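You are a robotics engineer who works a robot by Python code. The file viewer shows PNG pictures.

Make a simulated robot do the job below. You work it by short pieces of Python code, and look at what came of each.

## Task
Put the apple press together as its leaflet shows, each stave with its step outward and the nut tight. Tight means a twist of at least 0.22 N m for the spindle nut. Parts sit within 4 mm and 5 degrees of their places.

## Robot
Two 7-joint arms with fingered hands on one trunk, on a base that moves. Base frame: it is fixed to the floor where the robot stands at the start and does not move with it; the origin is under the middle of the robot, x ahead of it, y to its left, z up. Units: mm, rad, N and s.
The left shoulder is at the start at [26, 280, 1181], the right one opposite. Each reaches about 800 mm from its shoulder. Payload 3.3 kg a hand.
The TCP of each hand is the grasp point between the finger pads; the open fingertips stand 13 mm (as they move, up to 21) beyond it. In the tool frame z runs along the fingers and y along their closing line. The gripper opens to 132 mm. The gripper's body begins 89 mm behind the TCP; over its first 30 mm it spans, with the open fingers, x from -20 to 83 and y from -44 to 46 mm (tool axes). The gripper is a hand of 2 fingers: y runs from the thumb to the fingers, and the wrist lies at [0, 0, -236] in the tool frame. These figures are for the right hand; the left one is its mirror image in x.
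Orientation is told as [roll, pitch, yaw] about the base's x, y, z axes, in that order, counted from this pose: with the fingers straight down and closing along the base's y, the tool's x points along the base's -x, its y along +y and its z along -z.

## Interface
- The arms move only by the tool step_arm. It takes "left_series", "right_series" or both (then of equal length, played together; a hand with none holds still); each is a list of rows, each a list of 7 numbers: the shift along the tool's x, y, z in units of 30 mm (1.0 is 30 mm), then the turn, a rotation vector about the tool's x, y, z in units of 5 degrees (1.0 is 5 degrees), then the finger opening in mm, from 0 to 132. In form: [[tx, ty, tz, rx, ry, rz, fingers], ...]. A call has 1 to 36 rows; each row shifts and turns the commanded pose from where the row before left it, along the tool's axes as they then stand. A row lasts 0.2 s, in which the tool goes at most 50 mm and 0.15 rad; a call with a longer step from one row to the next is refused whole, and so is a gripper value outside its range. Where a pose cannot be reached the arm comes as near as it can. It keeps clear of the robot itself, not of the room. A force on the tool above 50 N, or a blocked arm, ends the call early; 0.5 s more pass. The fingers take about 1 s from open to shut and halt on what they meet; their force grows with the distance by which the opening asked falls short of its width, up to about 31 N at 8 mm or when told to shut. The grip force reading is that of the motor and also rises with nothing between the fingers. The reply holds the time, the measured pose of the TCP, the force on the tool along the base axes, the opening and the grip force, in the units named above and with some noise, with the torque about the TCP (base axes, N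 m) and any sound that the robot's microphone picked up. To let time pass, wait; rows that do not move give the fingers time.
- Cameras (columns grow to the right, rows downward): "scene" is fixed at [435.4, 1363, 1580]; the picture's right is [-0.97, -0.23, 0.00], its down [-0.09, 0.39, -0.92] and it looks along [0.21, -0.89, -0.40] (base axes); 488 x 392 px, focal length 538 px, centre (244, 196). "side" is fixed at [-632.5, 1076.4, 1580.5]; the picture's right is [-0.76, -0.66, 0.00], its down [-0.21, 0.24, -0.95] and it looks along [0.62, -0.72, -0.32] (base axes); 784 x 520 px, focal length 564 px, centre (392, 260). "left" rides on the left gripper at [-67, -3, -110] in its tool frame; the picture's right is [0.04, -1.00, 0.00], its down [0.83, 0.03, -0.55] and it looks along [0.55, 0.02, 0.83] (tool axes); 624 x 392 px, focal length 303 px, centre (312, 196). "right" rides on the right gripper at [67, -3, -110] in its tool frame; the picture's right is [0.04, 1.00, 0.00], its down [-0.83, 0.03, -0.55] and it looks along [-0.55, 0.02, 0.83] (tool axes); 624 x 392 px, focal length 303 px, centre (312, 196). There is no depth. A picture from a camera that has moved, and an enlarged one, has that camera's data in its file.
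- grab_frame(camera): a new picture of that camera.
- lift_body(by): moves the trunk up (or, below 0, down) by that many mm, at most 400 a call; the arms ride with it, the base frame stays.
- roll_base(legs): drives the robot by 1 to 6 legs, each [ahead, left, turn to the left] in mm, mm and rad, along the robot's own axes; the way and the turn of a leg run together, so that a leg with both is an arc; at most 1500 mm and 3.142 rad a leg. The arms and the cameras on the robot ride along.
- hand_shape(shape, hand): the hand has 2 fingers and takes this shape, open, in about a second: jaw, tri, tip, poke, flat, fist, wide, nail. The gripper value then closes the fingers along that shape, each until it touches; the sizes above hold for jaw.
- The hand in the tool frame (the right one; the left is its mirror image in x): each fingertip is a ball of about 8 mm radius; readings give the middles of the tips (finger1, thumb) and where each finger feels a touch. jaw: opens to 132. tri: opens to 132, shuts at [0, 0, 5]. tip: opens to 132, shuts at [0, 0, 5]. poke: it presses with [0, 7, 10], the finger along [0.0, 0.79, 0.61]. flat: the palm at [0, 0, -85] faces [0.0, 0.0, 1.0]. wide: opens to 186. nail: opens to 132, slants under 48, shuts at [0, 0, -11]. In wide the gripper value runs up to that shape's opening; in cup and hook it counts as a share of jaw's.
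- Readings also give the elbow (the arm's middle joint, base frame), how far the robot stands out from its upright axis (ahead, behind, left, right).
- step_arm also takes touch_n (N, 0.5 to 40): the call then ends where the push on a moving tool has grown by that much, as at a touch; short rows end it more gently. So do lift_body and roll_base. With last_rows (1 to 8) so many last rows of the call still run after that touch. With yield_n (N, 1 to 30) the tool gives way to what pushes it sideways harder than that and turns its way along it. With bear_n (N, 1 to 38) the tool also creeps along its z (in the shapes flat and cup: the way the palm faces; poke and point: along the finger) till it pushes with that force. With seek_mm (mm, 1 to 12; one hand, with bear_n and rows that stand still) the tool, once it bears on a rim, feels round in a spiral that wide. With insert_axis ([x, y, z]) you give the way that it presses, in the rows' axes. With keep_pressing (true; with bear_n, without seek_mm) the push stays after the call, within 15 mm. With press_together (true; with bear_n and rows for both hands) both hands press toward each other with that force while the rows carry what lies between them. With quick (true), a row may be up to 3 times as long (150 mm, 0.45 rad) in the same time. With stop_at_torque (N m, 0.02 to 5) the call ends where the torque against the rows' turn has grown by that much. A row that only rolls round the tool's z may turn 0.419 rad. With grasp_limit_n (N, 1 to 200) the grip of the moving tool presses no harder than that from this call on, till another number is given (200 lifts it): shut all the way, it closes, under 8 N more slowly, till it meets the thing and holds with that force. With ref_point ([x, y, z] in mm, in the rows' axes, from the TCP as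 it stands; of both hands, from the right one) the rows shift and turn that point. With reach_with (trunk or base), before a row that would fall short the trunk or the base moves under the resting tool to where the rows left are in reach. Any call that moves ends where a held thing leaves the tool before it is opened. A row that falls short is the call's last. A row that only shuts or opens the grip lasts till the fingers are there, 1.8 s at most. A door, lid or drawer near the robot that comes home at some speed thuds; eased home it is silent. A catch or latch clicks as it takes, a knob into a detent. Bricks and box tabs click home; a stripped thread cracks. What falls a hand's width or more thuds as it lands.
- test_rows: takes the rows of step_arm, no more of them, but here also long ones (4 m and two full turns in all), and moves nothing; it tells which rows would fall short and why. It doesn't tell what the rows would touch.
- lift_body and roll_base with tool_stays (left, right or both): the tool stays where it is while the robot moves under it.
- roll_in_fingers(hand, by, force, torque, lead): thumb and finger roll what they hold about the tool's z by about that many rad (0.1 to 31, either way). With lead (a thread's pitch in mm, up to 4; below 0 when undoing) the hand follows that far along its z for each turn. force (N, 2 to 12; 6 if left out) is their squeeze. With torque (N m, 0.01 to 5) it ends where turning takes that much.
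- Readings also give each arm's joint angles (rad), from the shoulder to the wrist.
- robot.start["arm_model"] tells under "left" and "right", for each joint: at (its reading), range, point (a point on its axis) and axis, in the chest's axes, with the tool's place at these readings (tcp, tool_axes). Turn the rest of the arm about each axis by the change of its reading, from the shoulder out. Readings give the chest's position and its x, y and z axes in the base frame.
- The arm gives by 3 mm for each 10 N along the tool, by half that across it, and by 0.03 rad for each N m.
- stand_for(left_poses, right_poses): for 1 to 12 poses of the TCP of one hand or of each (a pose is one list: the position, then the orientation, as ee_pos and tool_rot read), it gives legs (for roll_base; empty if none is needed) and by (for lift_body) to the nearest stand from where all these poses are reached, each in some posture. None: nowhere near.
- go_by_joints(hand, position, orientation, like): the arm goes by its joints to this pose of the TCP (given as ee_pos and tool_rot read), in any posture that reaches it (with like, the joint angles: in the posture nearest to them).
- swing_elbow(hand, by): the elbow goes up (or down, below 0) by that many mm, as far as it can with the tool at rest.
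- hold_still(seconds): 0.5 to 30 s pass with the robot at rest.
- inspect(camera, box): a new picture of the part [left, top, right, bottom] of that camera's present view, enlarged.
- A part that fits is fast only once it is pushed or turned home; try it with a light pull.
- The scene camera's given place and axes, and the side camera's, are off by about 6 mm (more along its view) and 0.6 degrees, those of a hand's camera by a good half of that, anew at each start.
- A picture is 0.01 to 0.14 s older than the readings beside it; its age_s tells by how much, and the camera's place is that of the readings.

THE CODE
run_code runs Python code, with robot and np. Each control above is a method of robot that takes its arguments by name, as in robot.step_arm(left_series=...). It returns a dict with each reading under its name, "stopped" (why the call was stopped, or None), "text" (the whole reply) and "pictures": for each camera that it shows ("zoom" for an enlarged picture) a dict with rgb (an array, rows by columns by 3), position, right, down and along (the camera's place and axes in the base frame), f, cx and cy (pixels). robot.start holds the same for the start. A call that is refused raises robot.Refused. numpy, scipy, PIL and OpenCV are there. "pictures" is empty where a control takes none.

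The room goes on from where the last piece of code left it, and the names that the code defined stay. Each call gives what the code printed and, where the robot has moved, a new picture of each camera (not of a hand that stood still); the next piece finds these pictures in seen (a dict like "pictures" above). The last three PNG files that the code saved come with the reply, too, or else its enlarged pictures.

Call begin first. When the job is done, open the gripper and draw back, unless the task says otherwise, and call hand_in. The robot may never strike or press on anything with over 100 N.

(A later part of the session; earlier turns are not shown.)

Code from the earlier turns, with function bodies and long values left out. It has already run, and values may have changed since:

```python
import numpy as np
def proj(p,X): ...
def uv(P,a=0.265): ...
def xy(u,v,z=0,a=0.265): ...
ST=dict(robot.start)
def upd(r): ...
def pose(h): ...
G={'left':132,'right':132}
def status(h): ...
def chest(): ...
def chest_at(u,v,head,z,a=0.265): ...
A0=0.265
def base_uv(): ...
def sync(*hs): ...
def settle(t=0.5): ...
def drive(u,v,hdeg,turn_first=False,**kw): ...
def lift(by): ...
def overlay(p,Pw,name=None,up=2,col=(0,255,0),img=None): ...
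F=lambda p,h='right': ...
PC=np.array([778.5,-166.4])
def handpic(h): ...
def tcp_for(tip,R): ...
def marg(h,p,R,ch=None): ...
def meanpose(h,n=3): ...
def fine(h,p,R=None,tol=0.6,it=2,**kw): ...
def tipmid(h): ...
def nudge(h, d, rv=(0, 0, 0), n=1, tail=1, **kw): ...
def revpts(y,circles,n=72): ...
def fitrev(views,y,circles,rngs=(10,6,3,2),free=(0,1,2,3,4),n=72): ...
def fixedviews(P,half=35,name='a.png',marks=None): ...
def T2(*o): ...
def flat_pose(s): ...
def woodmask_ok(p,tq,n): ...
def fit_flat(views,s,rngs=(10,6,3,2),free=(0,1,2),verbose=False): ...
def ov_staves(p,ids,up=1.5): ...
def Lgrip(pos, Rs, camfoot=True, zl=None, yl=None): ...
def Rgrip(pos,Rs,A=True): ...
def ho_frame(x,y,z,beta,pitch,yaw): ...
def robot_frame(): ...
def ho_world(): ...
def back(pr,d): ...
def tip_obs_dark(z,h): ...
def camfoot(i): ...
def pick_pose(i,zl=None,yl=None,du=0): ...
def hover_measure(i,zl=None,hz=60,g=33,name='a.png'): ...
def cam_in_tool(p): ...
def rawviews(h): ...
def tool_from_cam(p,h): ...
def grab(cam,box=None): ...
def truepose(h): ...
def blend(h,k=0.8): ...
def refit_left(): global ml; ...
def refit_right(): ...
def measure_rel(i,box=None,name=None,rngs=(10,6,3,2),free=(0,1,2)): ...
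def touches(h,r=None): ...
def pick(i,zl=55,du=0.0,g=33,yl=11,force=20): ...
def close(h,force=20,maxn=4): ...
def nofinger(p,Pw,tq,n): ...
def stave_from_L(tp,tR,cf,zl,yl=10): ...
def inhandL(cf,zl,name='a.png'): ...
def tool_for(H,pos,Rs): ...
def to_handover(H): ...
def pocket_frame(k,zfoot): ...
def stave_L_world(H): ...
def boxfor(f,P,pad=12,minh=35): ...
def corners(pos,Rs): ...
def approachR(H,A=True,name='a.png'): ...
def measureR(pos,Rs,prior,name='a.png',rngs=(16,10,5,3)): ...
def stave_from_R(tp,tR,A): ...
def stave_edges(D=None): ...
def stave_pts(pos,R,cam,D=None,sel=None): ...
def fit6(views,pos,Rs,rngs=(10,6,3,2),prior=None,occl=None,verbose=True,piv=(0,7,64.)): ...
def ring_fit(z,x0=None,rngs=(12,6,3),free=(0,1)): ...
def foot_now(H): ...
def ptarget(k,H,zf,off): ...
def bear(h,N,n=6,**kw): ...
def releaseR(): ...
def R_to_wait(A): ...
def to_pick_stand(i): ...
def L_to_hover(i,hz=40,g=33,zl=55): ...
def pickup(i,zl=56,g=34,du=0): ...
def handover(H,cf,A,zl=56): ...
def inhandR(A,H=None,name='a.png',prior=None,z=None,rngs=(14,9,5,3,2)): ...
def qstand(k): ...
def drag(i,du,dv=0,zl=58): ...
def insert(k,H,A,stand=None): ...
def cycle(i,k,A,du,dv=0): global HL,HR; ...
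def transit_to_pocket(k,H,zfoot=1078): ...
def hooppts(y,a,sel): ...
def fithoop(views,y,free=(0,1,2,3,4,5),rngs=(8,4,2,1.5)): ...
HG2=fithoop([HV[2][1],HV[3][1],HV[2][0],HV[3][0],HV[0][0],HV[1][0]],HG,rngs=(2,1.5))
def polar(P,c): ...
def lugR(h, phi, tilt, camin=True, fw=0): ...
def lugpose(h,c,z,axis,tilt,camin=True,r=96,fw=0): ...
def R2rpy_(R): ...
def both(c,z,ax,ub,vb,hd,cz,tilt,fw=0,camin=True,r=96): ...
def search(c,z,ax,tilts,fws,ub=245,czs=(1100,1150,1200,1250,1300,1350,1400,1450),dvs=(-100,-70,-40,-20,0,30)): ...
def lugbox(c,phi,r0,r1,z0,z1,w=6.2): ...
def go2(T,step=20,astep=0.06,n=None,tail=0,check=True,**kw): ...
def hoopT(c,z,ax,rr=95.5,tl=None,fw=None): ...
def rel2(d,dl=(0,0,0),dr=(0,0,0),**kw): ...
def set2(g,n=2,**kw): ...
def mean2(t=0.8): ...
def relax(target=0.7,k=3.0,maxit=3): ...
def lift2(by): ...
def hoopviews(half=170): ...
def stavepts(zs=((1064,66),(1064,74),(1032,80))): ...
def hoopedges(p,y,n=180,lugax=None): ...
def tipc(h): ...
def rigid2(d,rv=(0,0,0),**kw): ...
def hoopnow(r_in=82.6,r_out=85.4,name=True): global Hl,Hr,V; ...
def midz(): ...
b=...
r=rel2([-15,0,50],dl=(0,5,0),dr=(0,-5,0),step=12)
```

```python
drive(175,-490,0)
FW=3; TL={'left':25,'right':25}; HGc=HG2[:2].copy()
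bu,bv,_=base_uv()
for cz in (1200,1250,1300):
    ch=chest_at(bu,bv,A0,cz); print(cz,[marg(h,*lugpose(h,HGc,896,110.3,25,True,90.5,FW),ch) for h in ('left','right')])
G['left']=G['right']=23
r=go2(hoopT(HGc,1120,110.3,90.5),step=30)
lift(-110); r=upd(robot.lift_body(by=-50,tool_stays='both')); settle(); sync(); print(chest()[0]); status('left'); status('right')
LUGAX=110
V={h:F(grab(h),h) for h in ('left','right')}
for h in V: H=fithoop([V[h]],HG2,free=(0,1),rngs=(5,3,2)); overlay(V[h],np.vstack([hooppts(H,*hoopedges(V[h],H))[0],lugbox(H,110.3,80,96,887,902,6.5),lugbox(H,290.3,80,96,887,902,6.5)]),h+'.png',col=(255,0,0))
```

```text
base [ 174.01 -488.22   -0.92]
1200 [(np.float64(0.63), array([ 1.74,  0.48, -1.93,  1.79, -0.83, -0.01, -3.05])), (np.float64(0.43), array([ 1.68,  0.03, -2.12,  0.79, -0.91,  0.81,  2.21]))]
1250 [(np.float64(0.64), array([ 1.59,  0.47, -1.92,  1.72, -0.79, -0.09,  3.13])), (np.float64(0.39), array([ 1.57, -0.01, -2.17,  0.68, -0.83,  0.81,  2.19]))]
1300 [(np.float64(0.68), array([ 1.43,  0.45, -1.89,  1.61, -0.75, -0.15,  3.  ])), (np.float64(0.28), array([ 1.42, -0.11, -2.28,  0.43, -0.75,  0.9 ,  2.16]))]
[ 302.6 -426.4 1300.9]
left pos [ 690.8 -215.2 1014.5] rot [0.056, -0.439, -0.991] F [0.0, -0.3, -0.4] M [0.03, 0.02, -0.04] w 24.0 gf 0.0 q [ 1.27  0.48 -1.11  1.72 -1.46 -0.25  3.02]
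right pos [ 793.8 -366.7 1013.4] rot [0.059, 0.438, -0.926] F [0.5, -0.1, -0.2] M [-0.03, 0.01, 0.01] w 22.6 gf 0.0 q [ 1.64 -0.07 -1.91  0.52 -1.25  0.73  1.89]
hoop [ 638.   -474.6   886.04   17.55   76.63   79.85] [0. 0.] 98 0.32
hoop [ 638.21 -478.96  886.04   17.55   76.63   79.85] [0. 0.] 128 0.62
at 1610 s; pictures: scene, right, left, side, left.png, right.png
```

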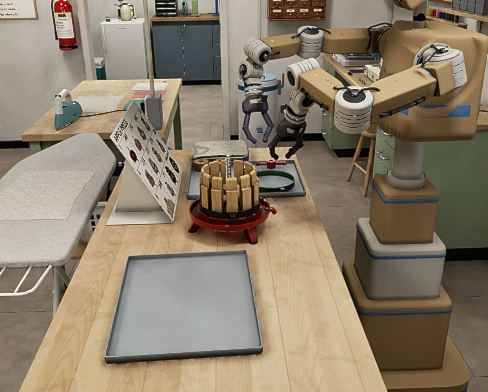

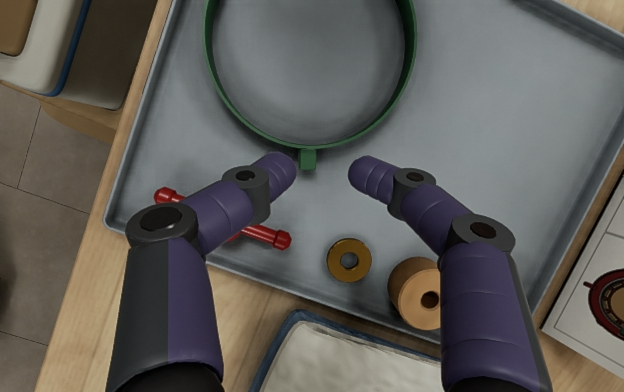

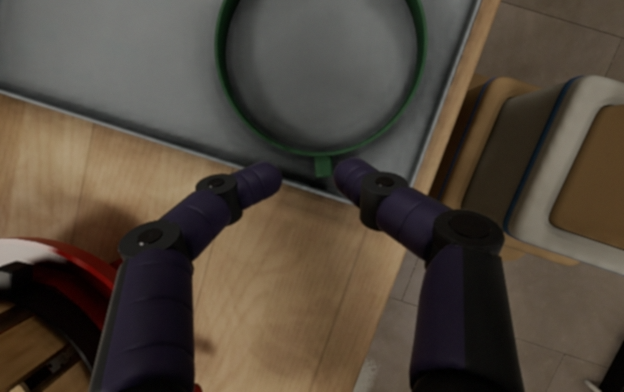

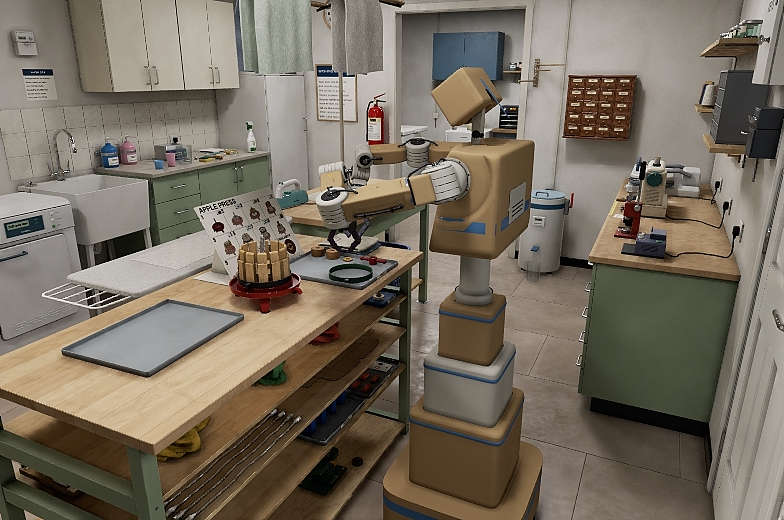

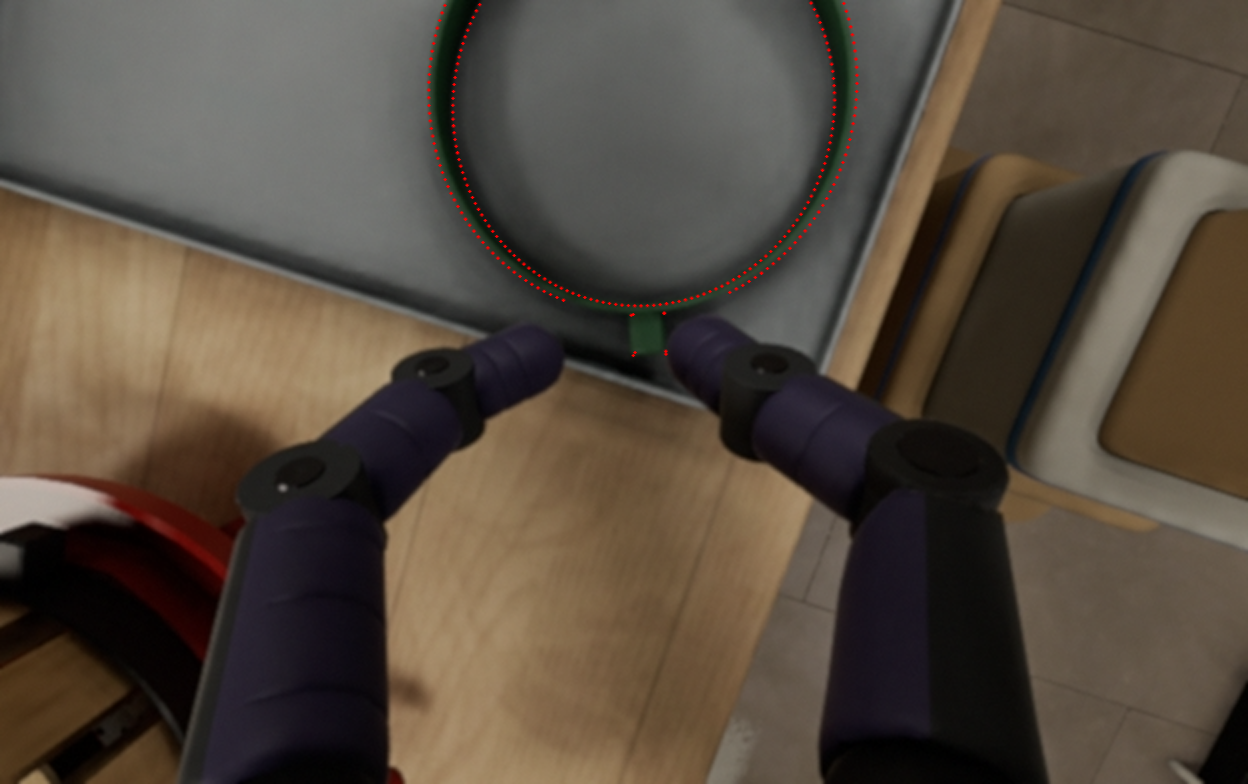

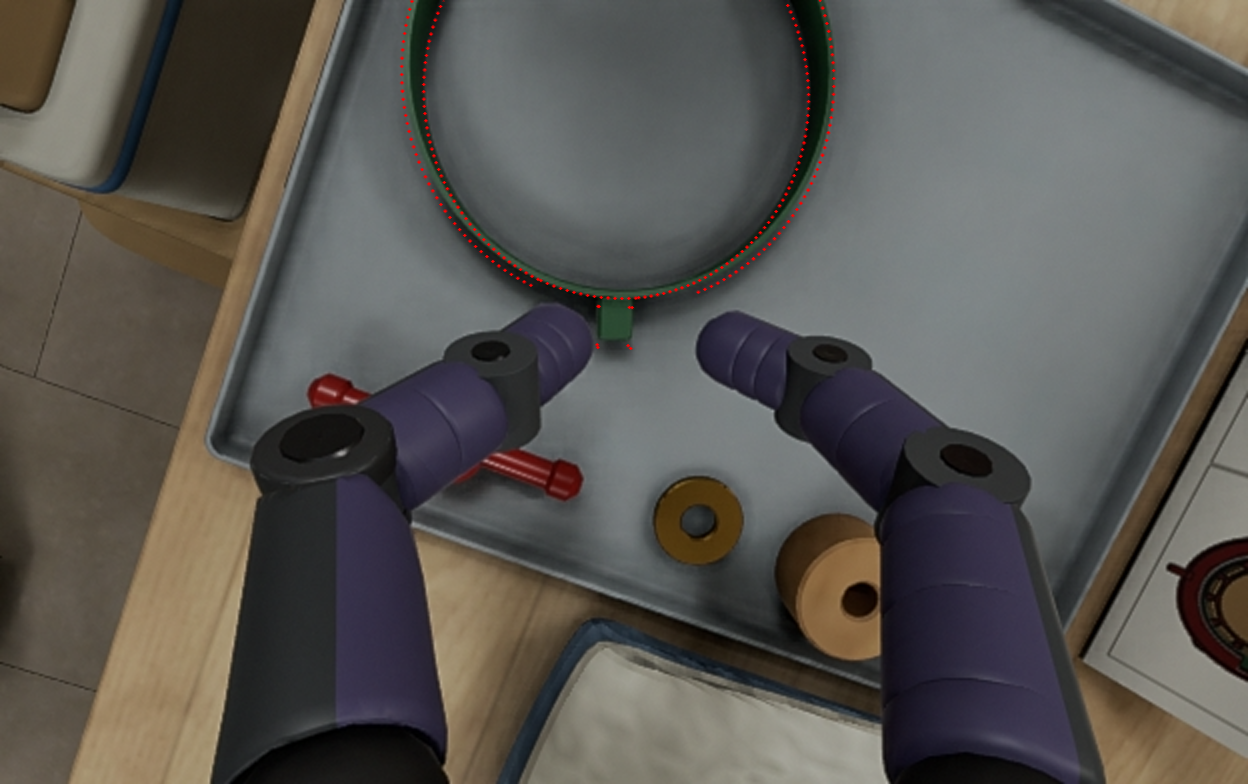

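```python
ch=chest_at(178,-550,A0+np.radians(11),1270); print([marg(h,*lugpose(h,HGc,896,110.3,25,True,90.5,FW),ch) for h in ('left','right')])
x,y,hd=ST['robot x, y, heading']; t=xy(178,-550); d=t[:2]-[x,y]; c,s=np.cos(hd),np.sin(hd)
r=upd(robot.roll_base(legs=[[float(c*d[0]+s*d[1]),float(-s*d[0]+c*d[1]),0.],[0,0,float(A0+np.radians(11)-hd)]],tool_stays='both')); settle(); sync(); print(base_uv())
r=upd(robot.lift_body(by=-30,tool_stays='both')); settle(); sync()
for h in ('left','right'): print(h,blend(h))
r=go2(hoopT(HGc,960,110.3,90.5),step=15); settle(); status('left'); status('right')
for h in ('left','right'): print(h,blend(h))
r=go2(hoopT(HGc,918,110.3,90.5),step=10,touch_n=5); settle(); status('left'); status('right')
for h in ('left','right'):
    f=F(grab(h),h); p=pose(h)[0]; c=proj(f,p); z=F(grab(h,[c[0]-100,c[1]-63,c[0]+100,c[1]+63]),h)
    tp,tR=truepose(h); print(h,'tip true',uv(tp+tR[:,2]*5),'cmd',uv(tipc(h)))
    overlay(z,np.vstack([lugbox(HGc,110.3 if h=='left' else 290.3,79.8,96,887,902,6.5),hooppts(HG2,*hoopedges(z,HG2))[0]]),h+'.png',col=(255,0,0))
```

```text
[(np.float64(0.67), array([ 1.52,  0.35, -1.89,  1.46, -0.79,  0.07,  2.84])), (np.float64(0.59), array([ 1.52,  0.26, -1.94,  1.05, -0.87,  0.44,  2.33]))]
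(np.float64(178.26466412426004), np.float64(-555.3759533187089), np.float64(11.459155902616466))
left [ 2.08  0.43 -0.07]
right [ 0.62 -0.93  0.66]
left pos [ 683.3 -216.3  966.3] rot [0.057, -0.434, -0.978] F [-0.4, -0.2, -0.1] M [0.01, 0.04, -0.02] w 24.0 gf 0.0 q [ 1.38  0.39 -1.32  1.5  -1.29 -0.1   2.75]
right pos [ 794.5 -365.1  963.9] rot [0.06, 0.431, -0.928] F [0.4, 0.4, 0.0] M [0.0, -0.03, 0.02] w 22.6 gf 0.1 q [ 1.5   0.3  -1.5   1.07 -1.28  0.23  2.19]
left [-1.25  1.42 -0.03]
right [2.76 1.49 0.14]
left pos [ 684.1 -215.1  922. ] rot [0.057, -0.433, -0.969] F [-1.1, 0.3, -0.1] M [-0.01, -0.01, 0.03] w 24.0 gf 0.1 q [ 1.29  0.38 -1.36  1.45 -1.21 -0.15  2.67]
right pos [ 793.7 -366.8  920.4] rot [0.061, 0.44, -0.927] F [0.3, -0.4, -0.2] M [-0.04, -0.01, -0.01] w 22.6 gf 0.0 q [ 1.42  0.3  -1.52  1.03 -1.21  0.2   2.14]
left tip true [ 606.05 -389.7   916.38] cmd [ 606.73 -391.06  918.  ]
right tip true [ 669.77 -559.96  916.55] cmd [ 669.53 -560.81  918.  ]
at 1621 s; pictures: scene, right, left, side, left.png, right.png
```

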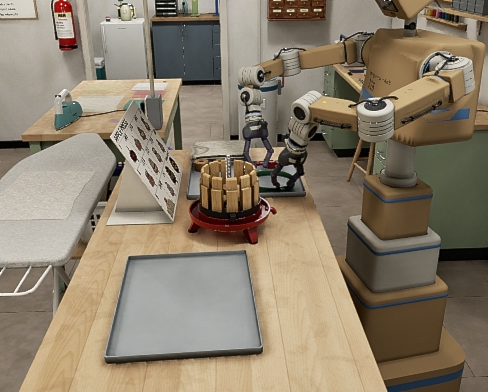

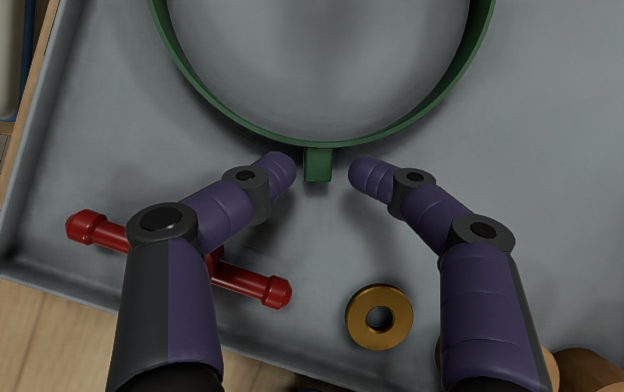

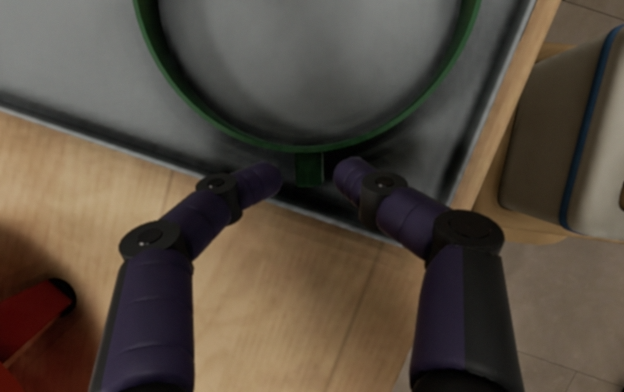

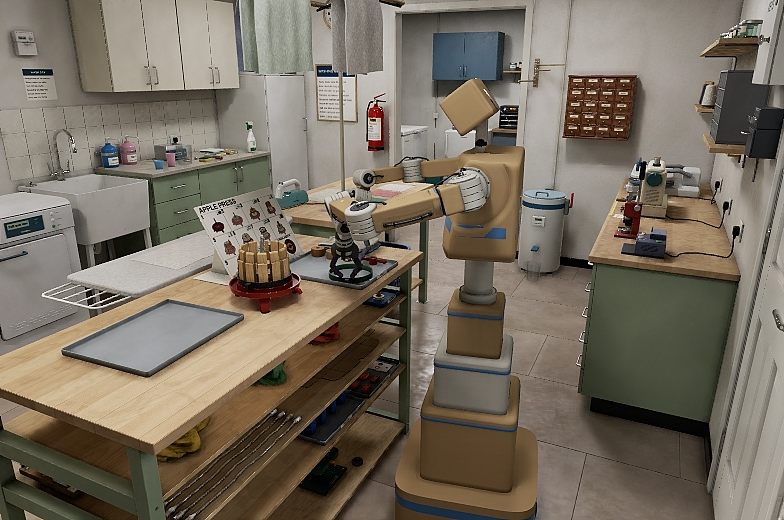

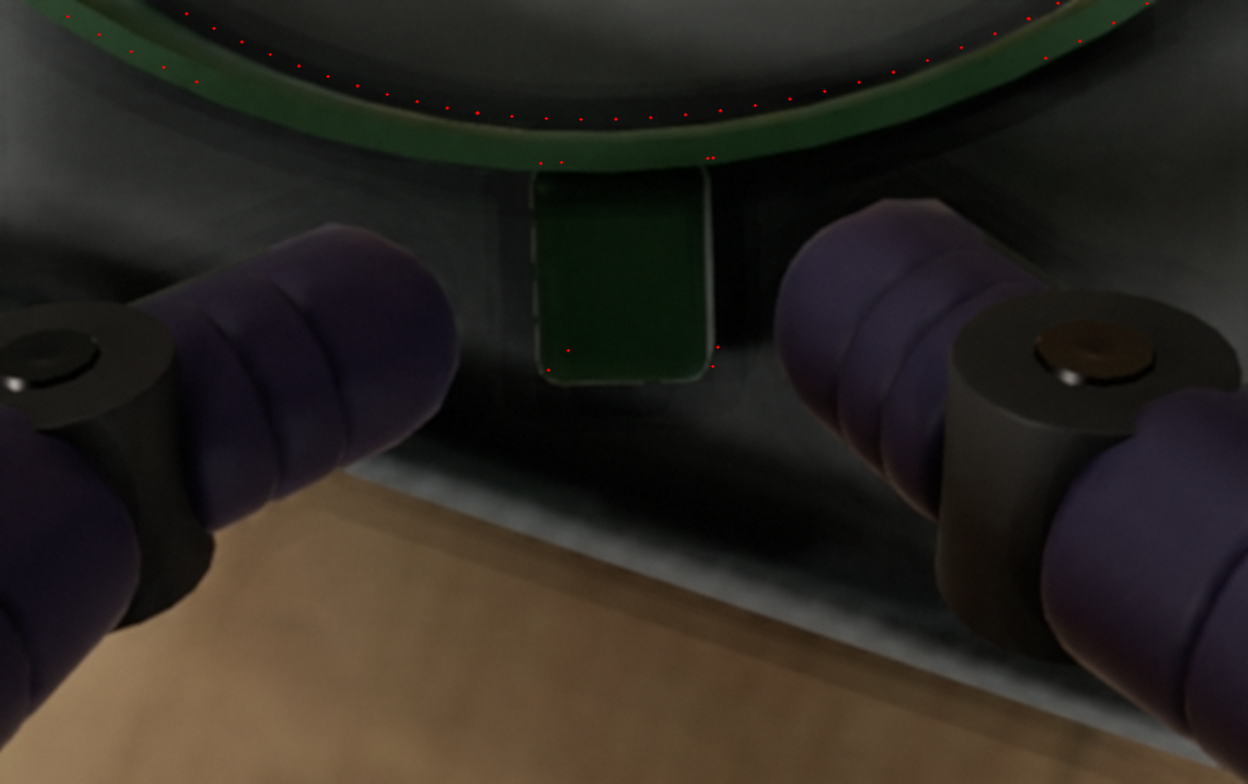

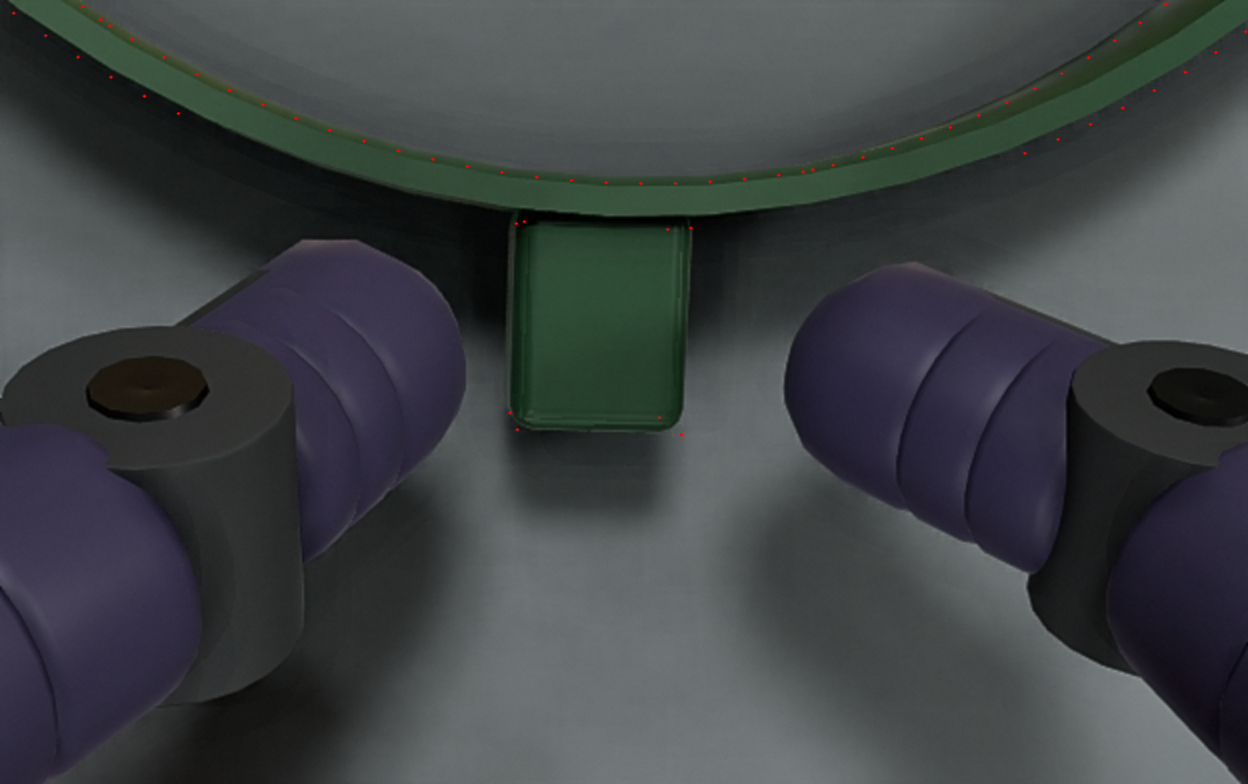

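```python
r=rel2([0,0,-20],dl=(0.5,0,0),dr=(-0.3,0,0),step=5,touch_n=4); print(r['stopped'],midz())
a,b=mean2()
assert abs(a[2])<3 and abs(b[2])<3
r=set2(0,3,grasp_limit_n=20); r=set2(0,3); print(touches('left',r),touches('right',r),ST['left_gripper_force'],ST['right_gripper_force']); mean2()
r=rel2([0,0,14],step=3,check=False); relax(); print(midz())
r=rel2([0,0,30],step=6); relax(); status('left'); status('right')
```

```text
None (array([ 638.97, -475.73,  895.97]), np.float64(0.3))
FL [ 0.15  0.05 -0.14] FR [-0.11  0.2  -0.06] sum [ 0.04  0.25 -0.2 ] w 24.0 22.6
['left_touch: [[0.6, 8.2, 3.5], [-0.1, -5.5, 3.2]]'] ['right_touch: [[1.0, 6.9, 4.3], [-0.7, -6.5, 4.4]]'] 20.5 19.7
FL [ 0.9  -2.39  0.06] FR [-0.3   2.14  0.04] sum [ 0.6  -0.25  0.1 ] w 11.2 10.0
FL [ 0.09 -0.98 -1.18] FR [ 0.02  0.68 -1.45] sum [ 0.11 -0.3  -2.63] w 11.2 10.0
FL [ 0.09 -0.96 -1.04] FR [ 0.21  1.03 -1.22] sum [ 0.3   0.07 -2.26] w 11.3 10.0
FL [-0.32 -0.05 -0.95] FR [ 0.41  0.32 -1.19] sum [ 0.09  0.27 -2.14] w 11.3 10.0
(array([ 637.96, -475.61,  910.96]), np.float64(0.3))
FL [-0.67  1.81 -1.41] FR [ 0.9  -1.58 -1.07] sum [ 0.23  0.23 -2.48] w 11.3 10.0
left pos [ 685.4 -217.4  945.2] rot [0.057, -0.433, -0.969] F [-1.6, 2.1, -0.9] M [-0.02, 0.02, -0.02] w 11.3 gf 20.1 q [ 1.35  0.38 -1.35  1.47 -1.25 -0.12  2.72]
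right pos [ 793.  -367.3  944.6] rot [0.061, 0.44, -0.927] F [1.2, -1.5, -1.5] M [-0.01, -0.04, -0.02] w 10.0 gf 19.9 q [ 1.45  0.32 -1.48  1.08 -1.26  0.2   2.17]
at 1635 s; pictures: scene, right, left, side
```

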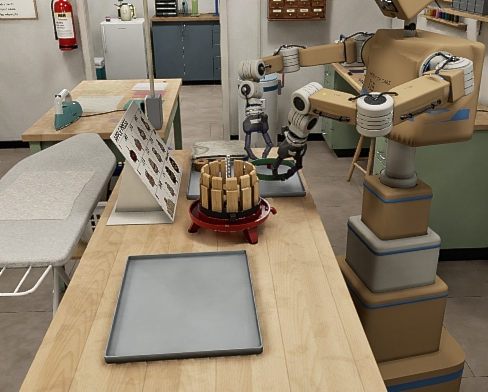

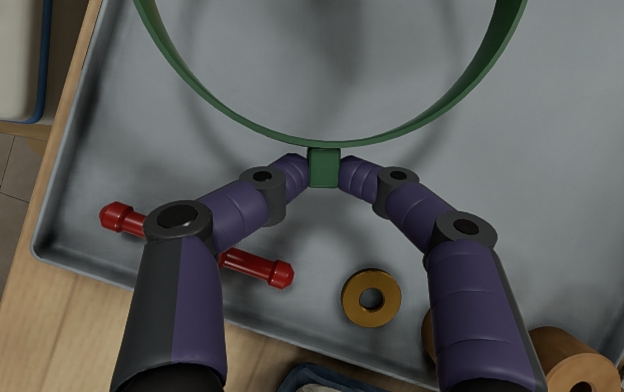

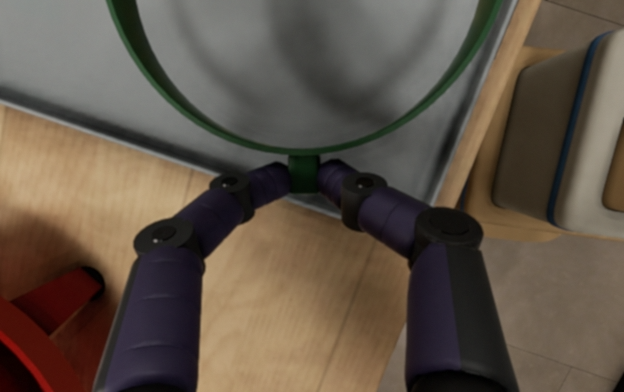

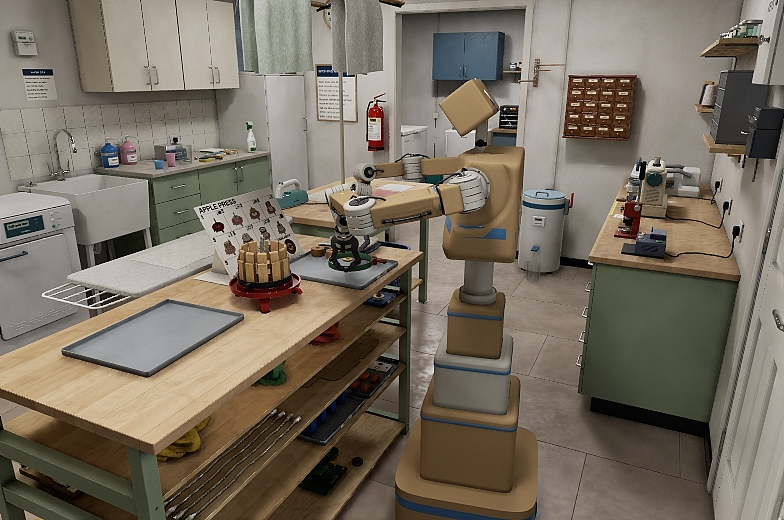

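```python
hd=np.radians(base_uv()[2])
r=rigid2([62*np.cos(hd)-8*np.sin(hd),62*np.sin(hd)+8*np.cos(hd),40],[0,0,-3.4],step=6); relax()
lift2(147); mean2(); print(midz(),chest()[0][2])
bu,bv,bh=base_uv(); drive(bu,bv,0); c,_=midz(); print(c); assert c[2]>1122
bu,bv,bh=base_uv(); tu=bu+PC[0]-c[0]; print('target u',tu); assert tu<252
drive(tu,bv+PC[1]-c[1],0); mean2(); print(midz()); status('left'); status('right')
```

```text
FL [-0.62  2.49 -1.1 ] FR [ 0.71 -1.79 -1.18] sum [ 0.09  0.7  -2.28] w 11.3 10.5
FL [-0.77  1.6  -1.11] FR [ 0.52 -1.51 -1.25] sum [-0.25  0.09 -2.36] w 11.3 10.5
None [ -2.1  -0.8 146. ]
FL [-0.49  0.85 -1.49] FR [ 0.77 -0.82 -1.33] sum [ 0.28  0.03 -2.82] w 11.3 10.5
(array([ 699.59, -454.53, 1127.91]), np.float64(-0.9)) 1423.2
base [ 176.25 -551.72    0.34]
[ 708.53 -557.92 1128.12]
target u 246.22162367615283
base [ 252.65 -164.83   -0.23]
FL [-0.19 -1.22 -1.  ] FR [ 0.3   1.01 -1.09] sum [ 0.11 -0.21 -2.09] w 11.3 10.5
(array([ 782.42, -169.09, 1128.46]), np.float64(0.2))
left pos [ 764.8  128.4 1133.1] rot [0.058, -0.441, -1.227] F [-0.7, -1.0, -1.1] M [-0.01, 0.03, -0.05] w 11.3 gf 19.9 q [ 1.39  0.16 -1.06  0.79 -1.45 -0.16  2.19]
right pos [ 829.4  -44.9 1132.3] rot [0.057, 0.441, -1.184] F [-0.4, 0.6, -1.8] M [0.01, 0.02, 0.01] w 10.5 gf 19.9 q [ 1.62 -0.01 -1.94  0.46 -1.16  0.72  2.09]
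at 1650 s; pictures: scene, right, left, side
```

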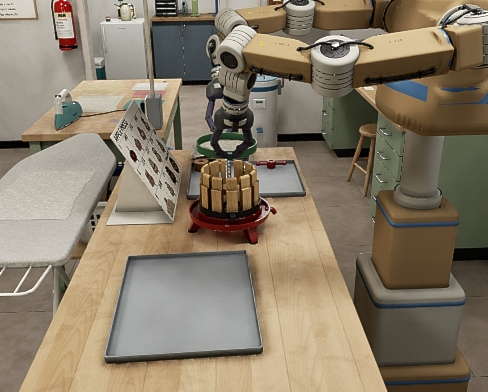

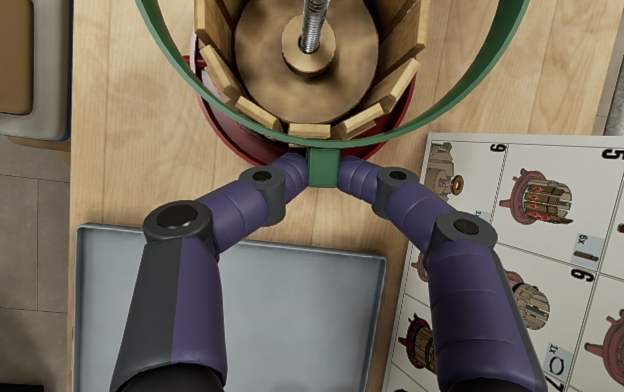

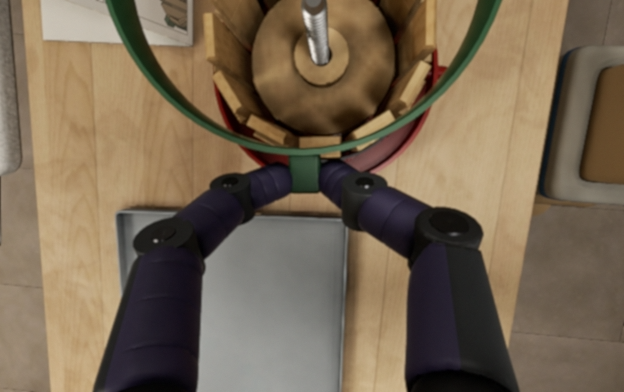

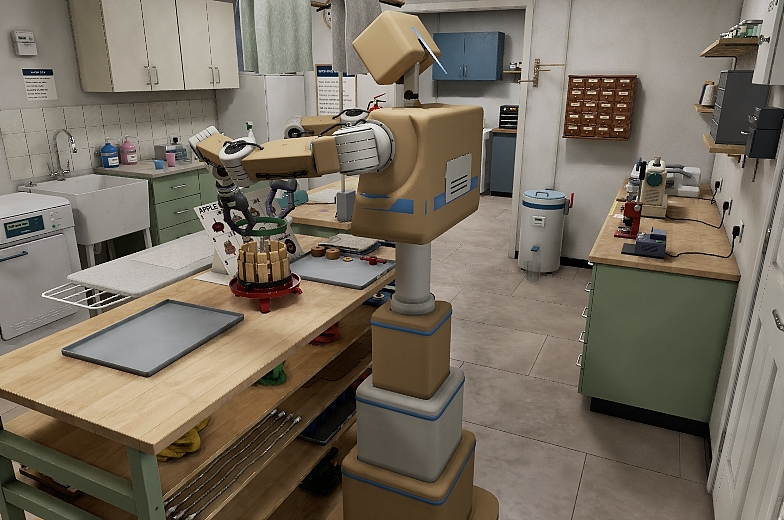

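```python
c,_=midz(); r=rel2([PC[0]-c[0],PC[1]-c[1],-8],step=3); lift2(-34); relax()
LUGAX=95
hoopnow(76.7,79.8); o=fixedviews(xy(778,-166,1060),half=110,name='a.png')
```

```text
None [  0.7  -1.2 -32.9]
FL [ 0.31 -0.41 -1.14] FR [ 0.42  0.83 -1.21] sum [ 0.73  0.42 -2.35] w 11.2 10.5
FL [ 0.03 -0.68 -1.23] FR [ 0.14  0.64 -1.1 ] sum [ 0.17 -0.04 -2.33] w 11.2 10.5
FL [-0.1   1.05 -1.46] FR [ 0.12 -0.85 -1.36] sum [ 0.02  0.2  -2.82] w 11.2 10.5
tips mid [ 777.29 -166.72 1086.38] axis 95.4 dz 0.3
hoop [ 777.09 -167.95 1076.39   18.     76.7    79.8 ] [-0.28 -1.53] 118 0.25
hoop [ 778.62 -165.35 1074.52   18.     76.7    79.8 ] [ 0.76 -1.98] 115 0.23
at 1657 s; pictures: scene, right, left, side, left.png, right.png, a.png
```

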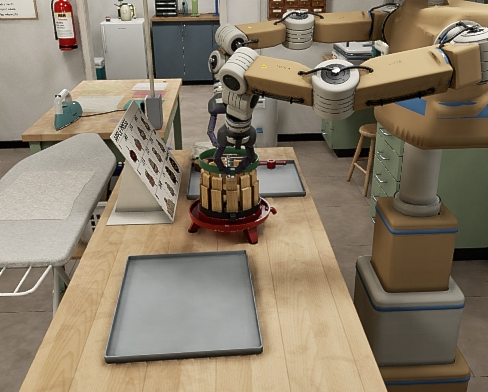

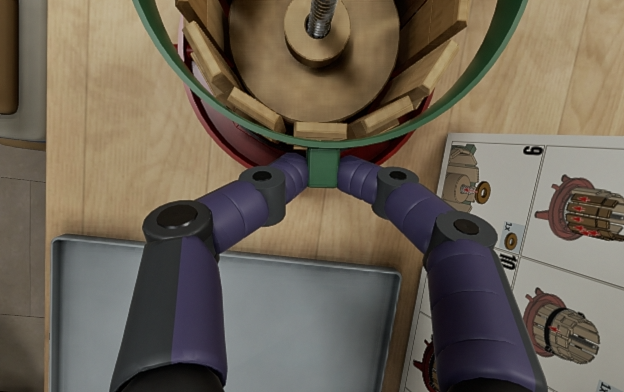

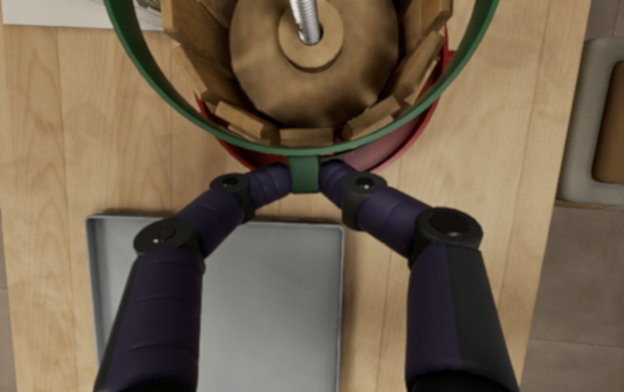

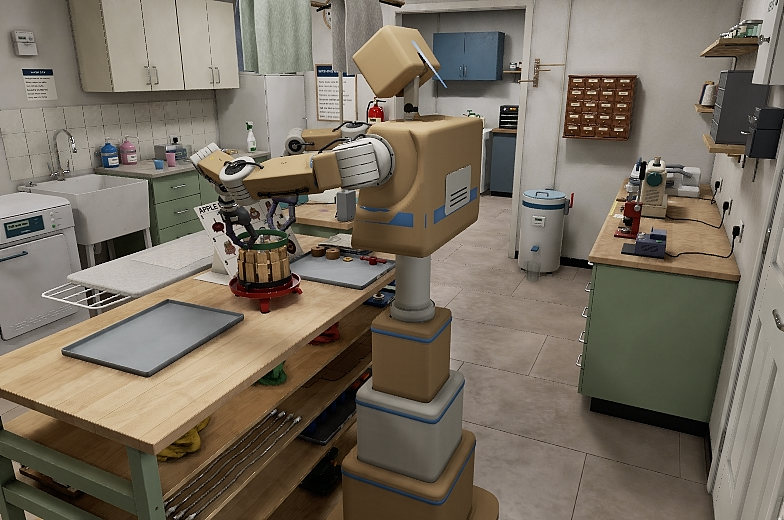

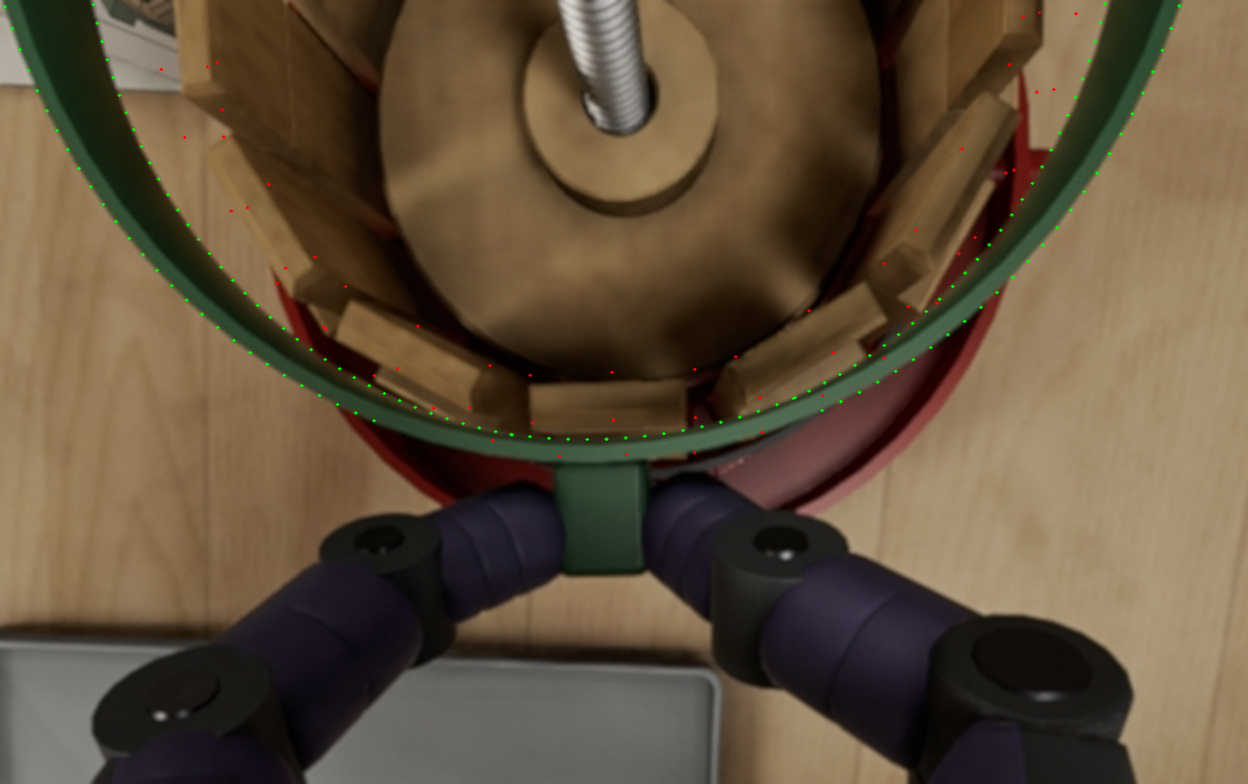

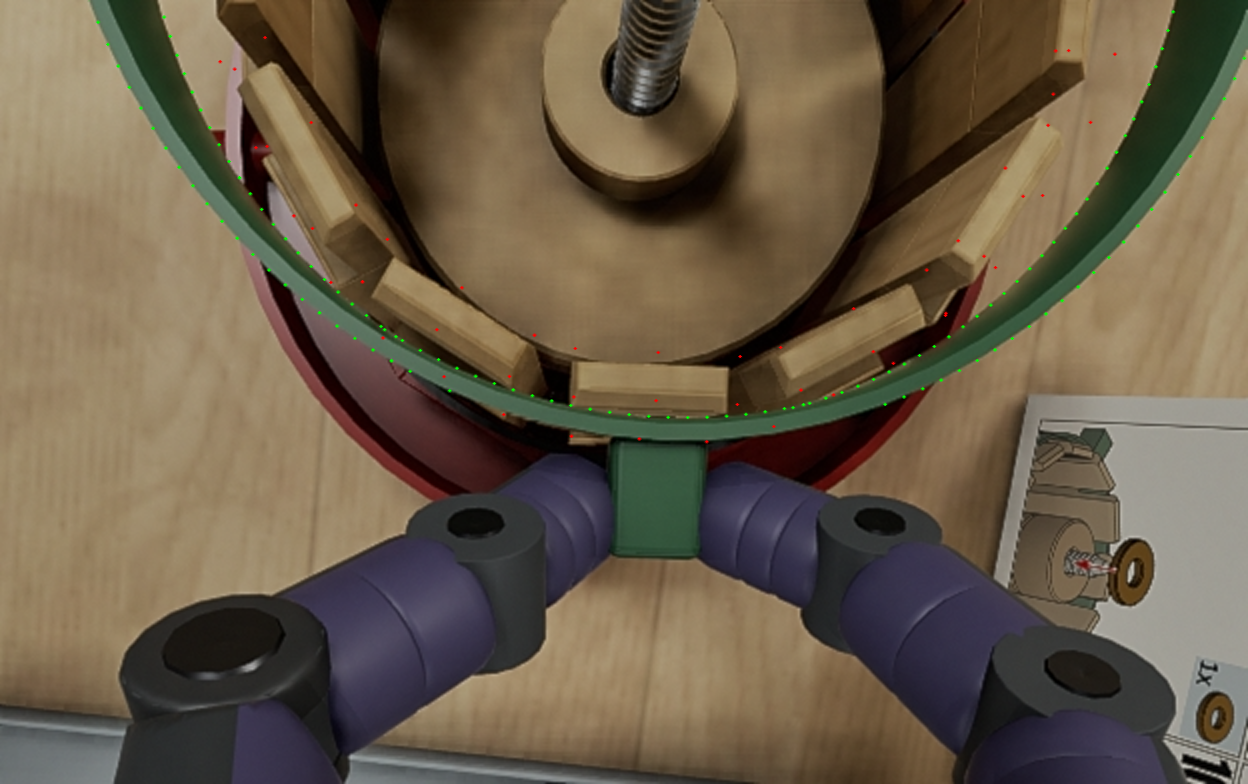

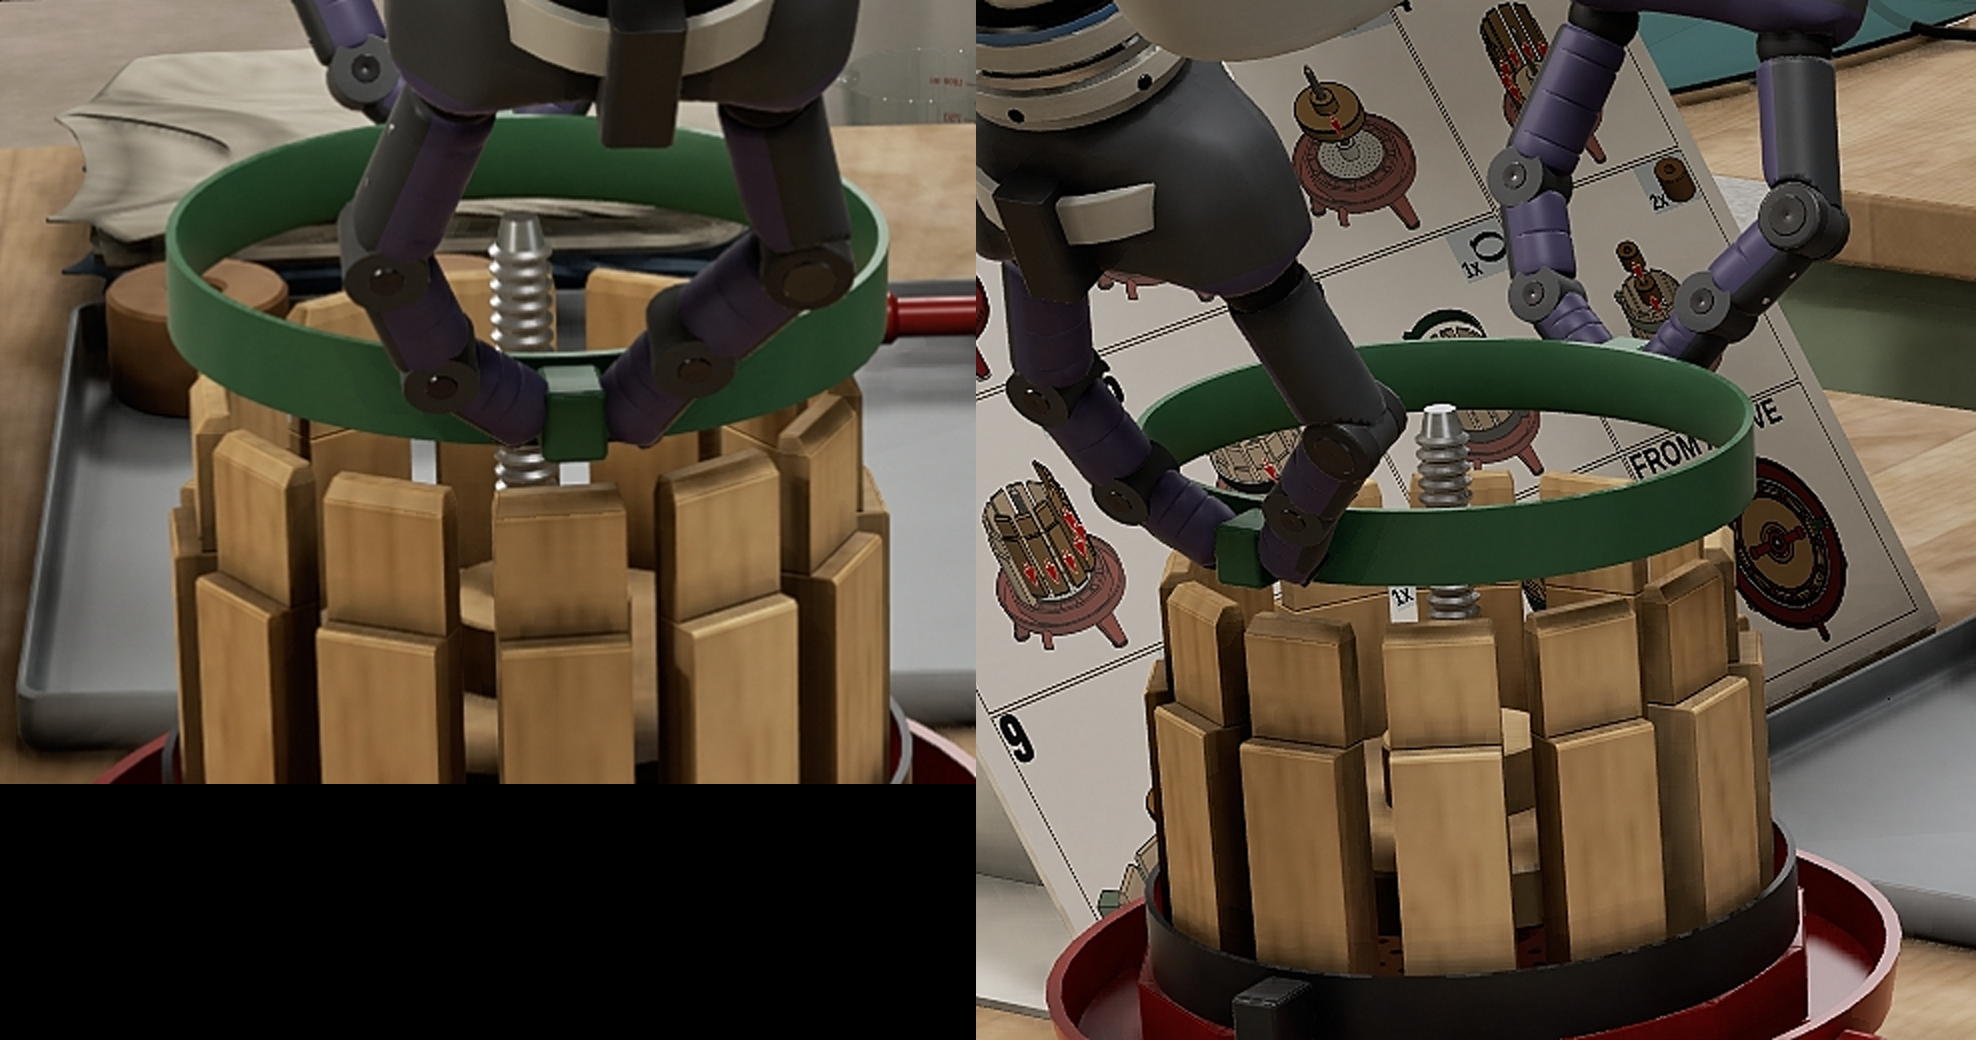

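```python
r=rigid2([1.3,0.3,-5],[0,1.5,0],n=3); mean2(); print(midz())
r=rel2([0,0,-16],step=1,touch_n=2.5,check=False); print(r['stopped']); mean2(); print(midz())
hoopnow(76.7,79.8); o=fixedviews(xy(778,-166,1050),half=110,name='a.png')
```

```text
FL [-0.34 -1.24 -1.25] FR [ 0.07  1.38 -1.19] sum [-0.27  0.14 -2.44] w 11.2 10.5
(array([ 777.47, -166.48, 1081.46]), np.float64(-0.6))
None
FL [-0.42  0.1  -0.99] FR [ 0.06 -0.07 -1.12] sum [-0.36  0.03 -2.11] w 11.7 10.5
(array([ 777.44, -165.81, 1066.65]), np.float64(-0.7))
tips mid [ 777.44 -165.81 1066.65] axis 94.8 dz -0.7
hoop [ 777.79 -165.1  1057.31   18.     76.7    79.8 ] [-0.56  0.37] 116 0.28
hoop [ 778.28 -166.45 1054.63   18.     76.7    79.8 ] [ 1.16 -0.14] 107 0.26
at 1664 s; pictures: scene, right, left, side, left.png, right.png, a.png
```

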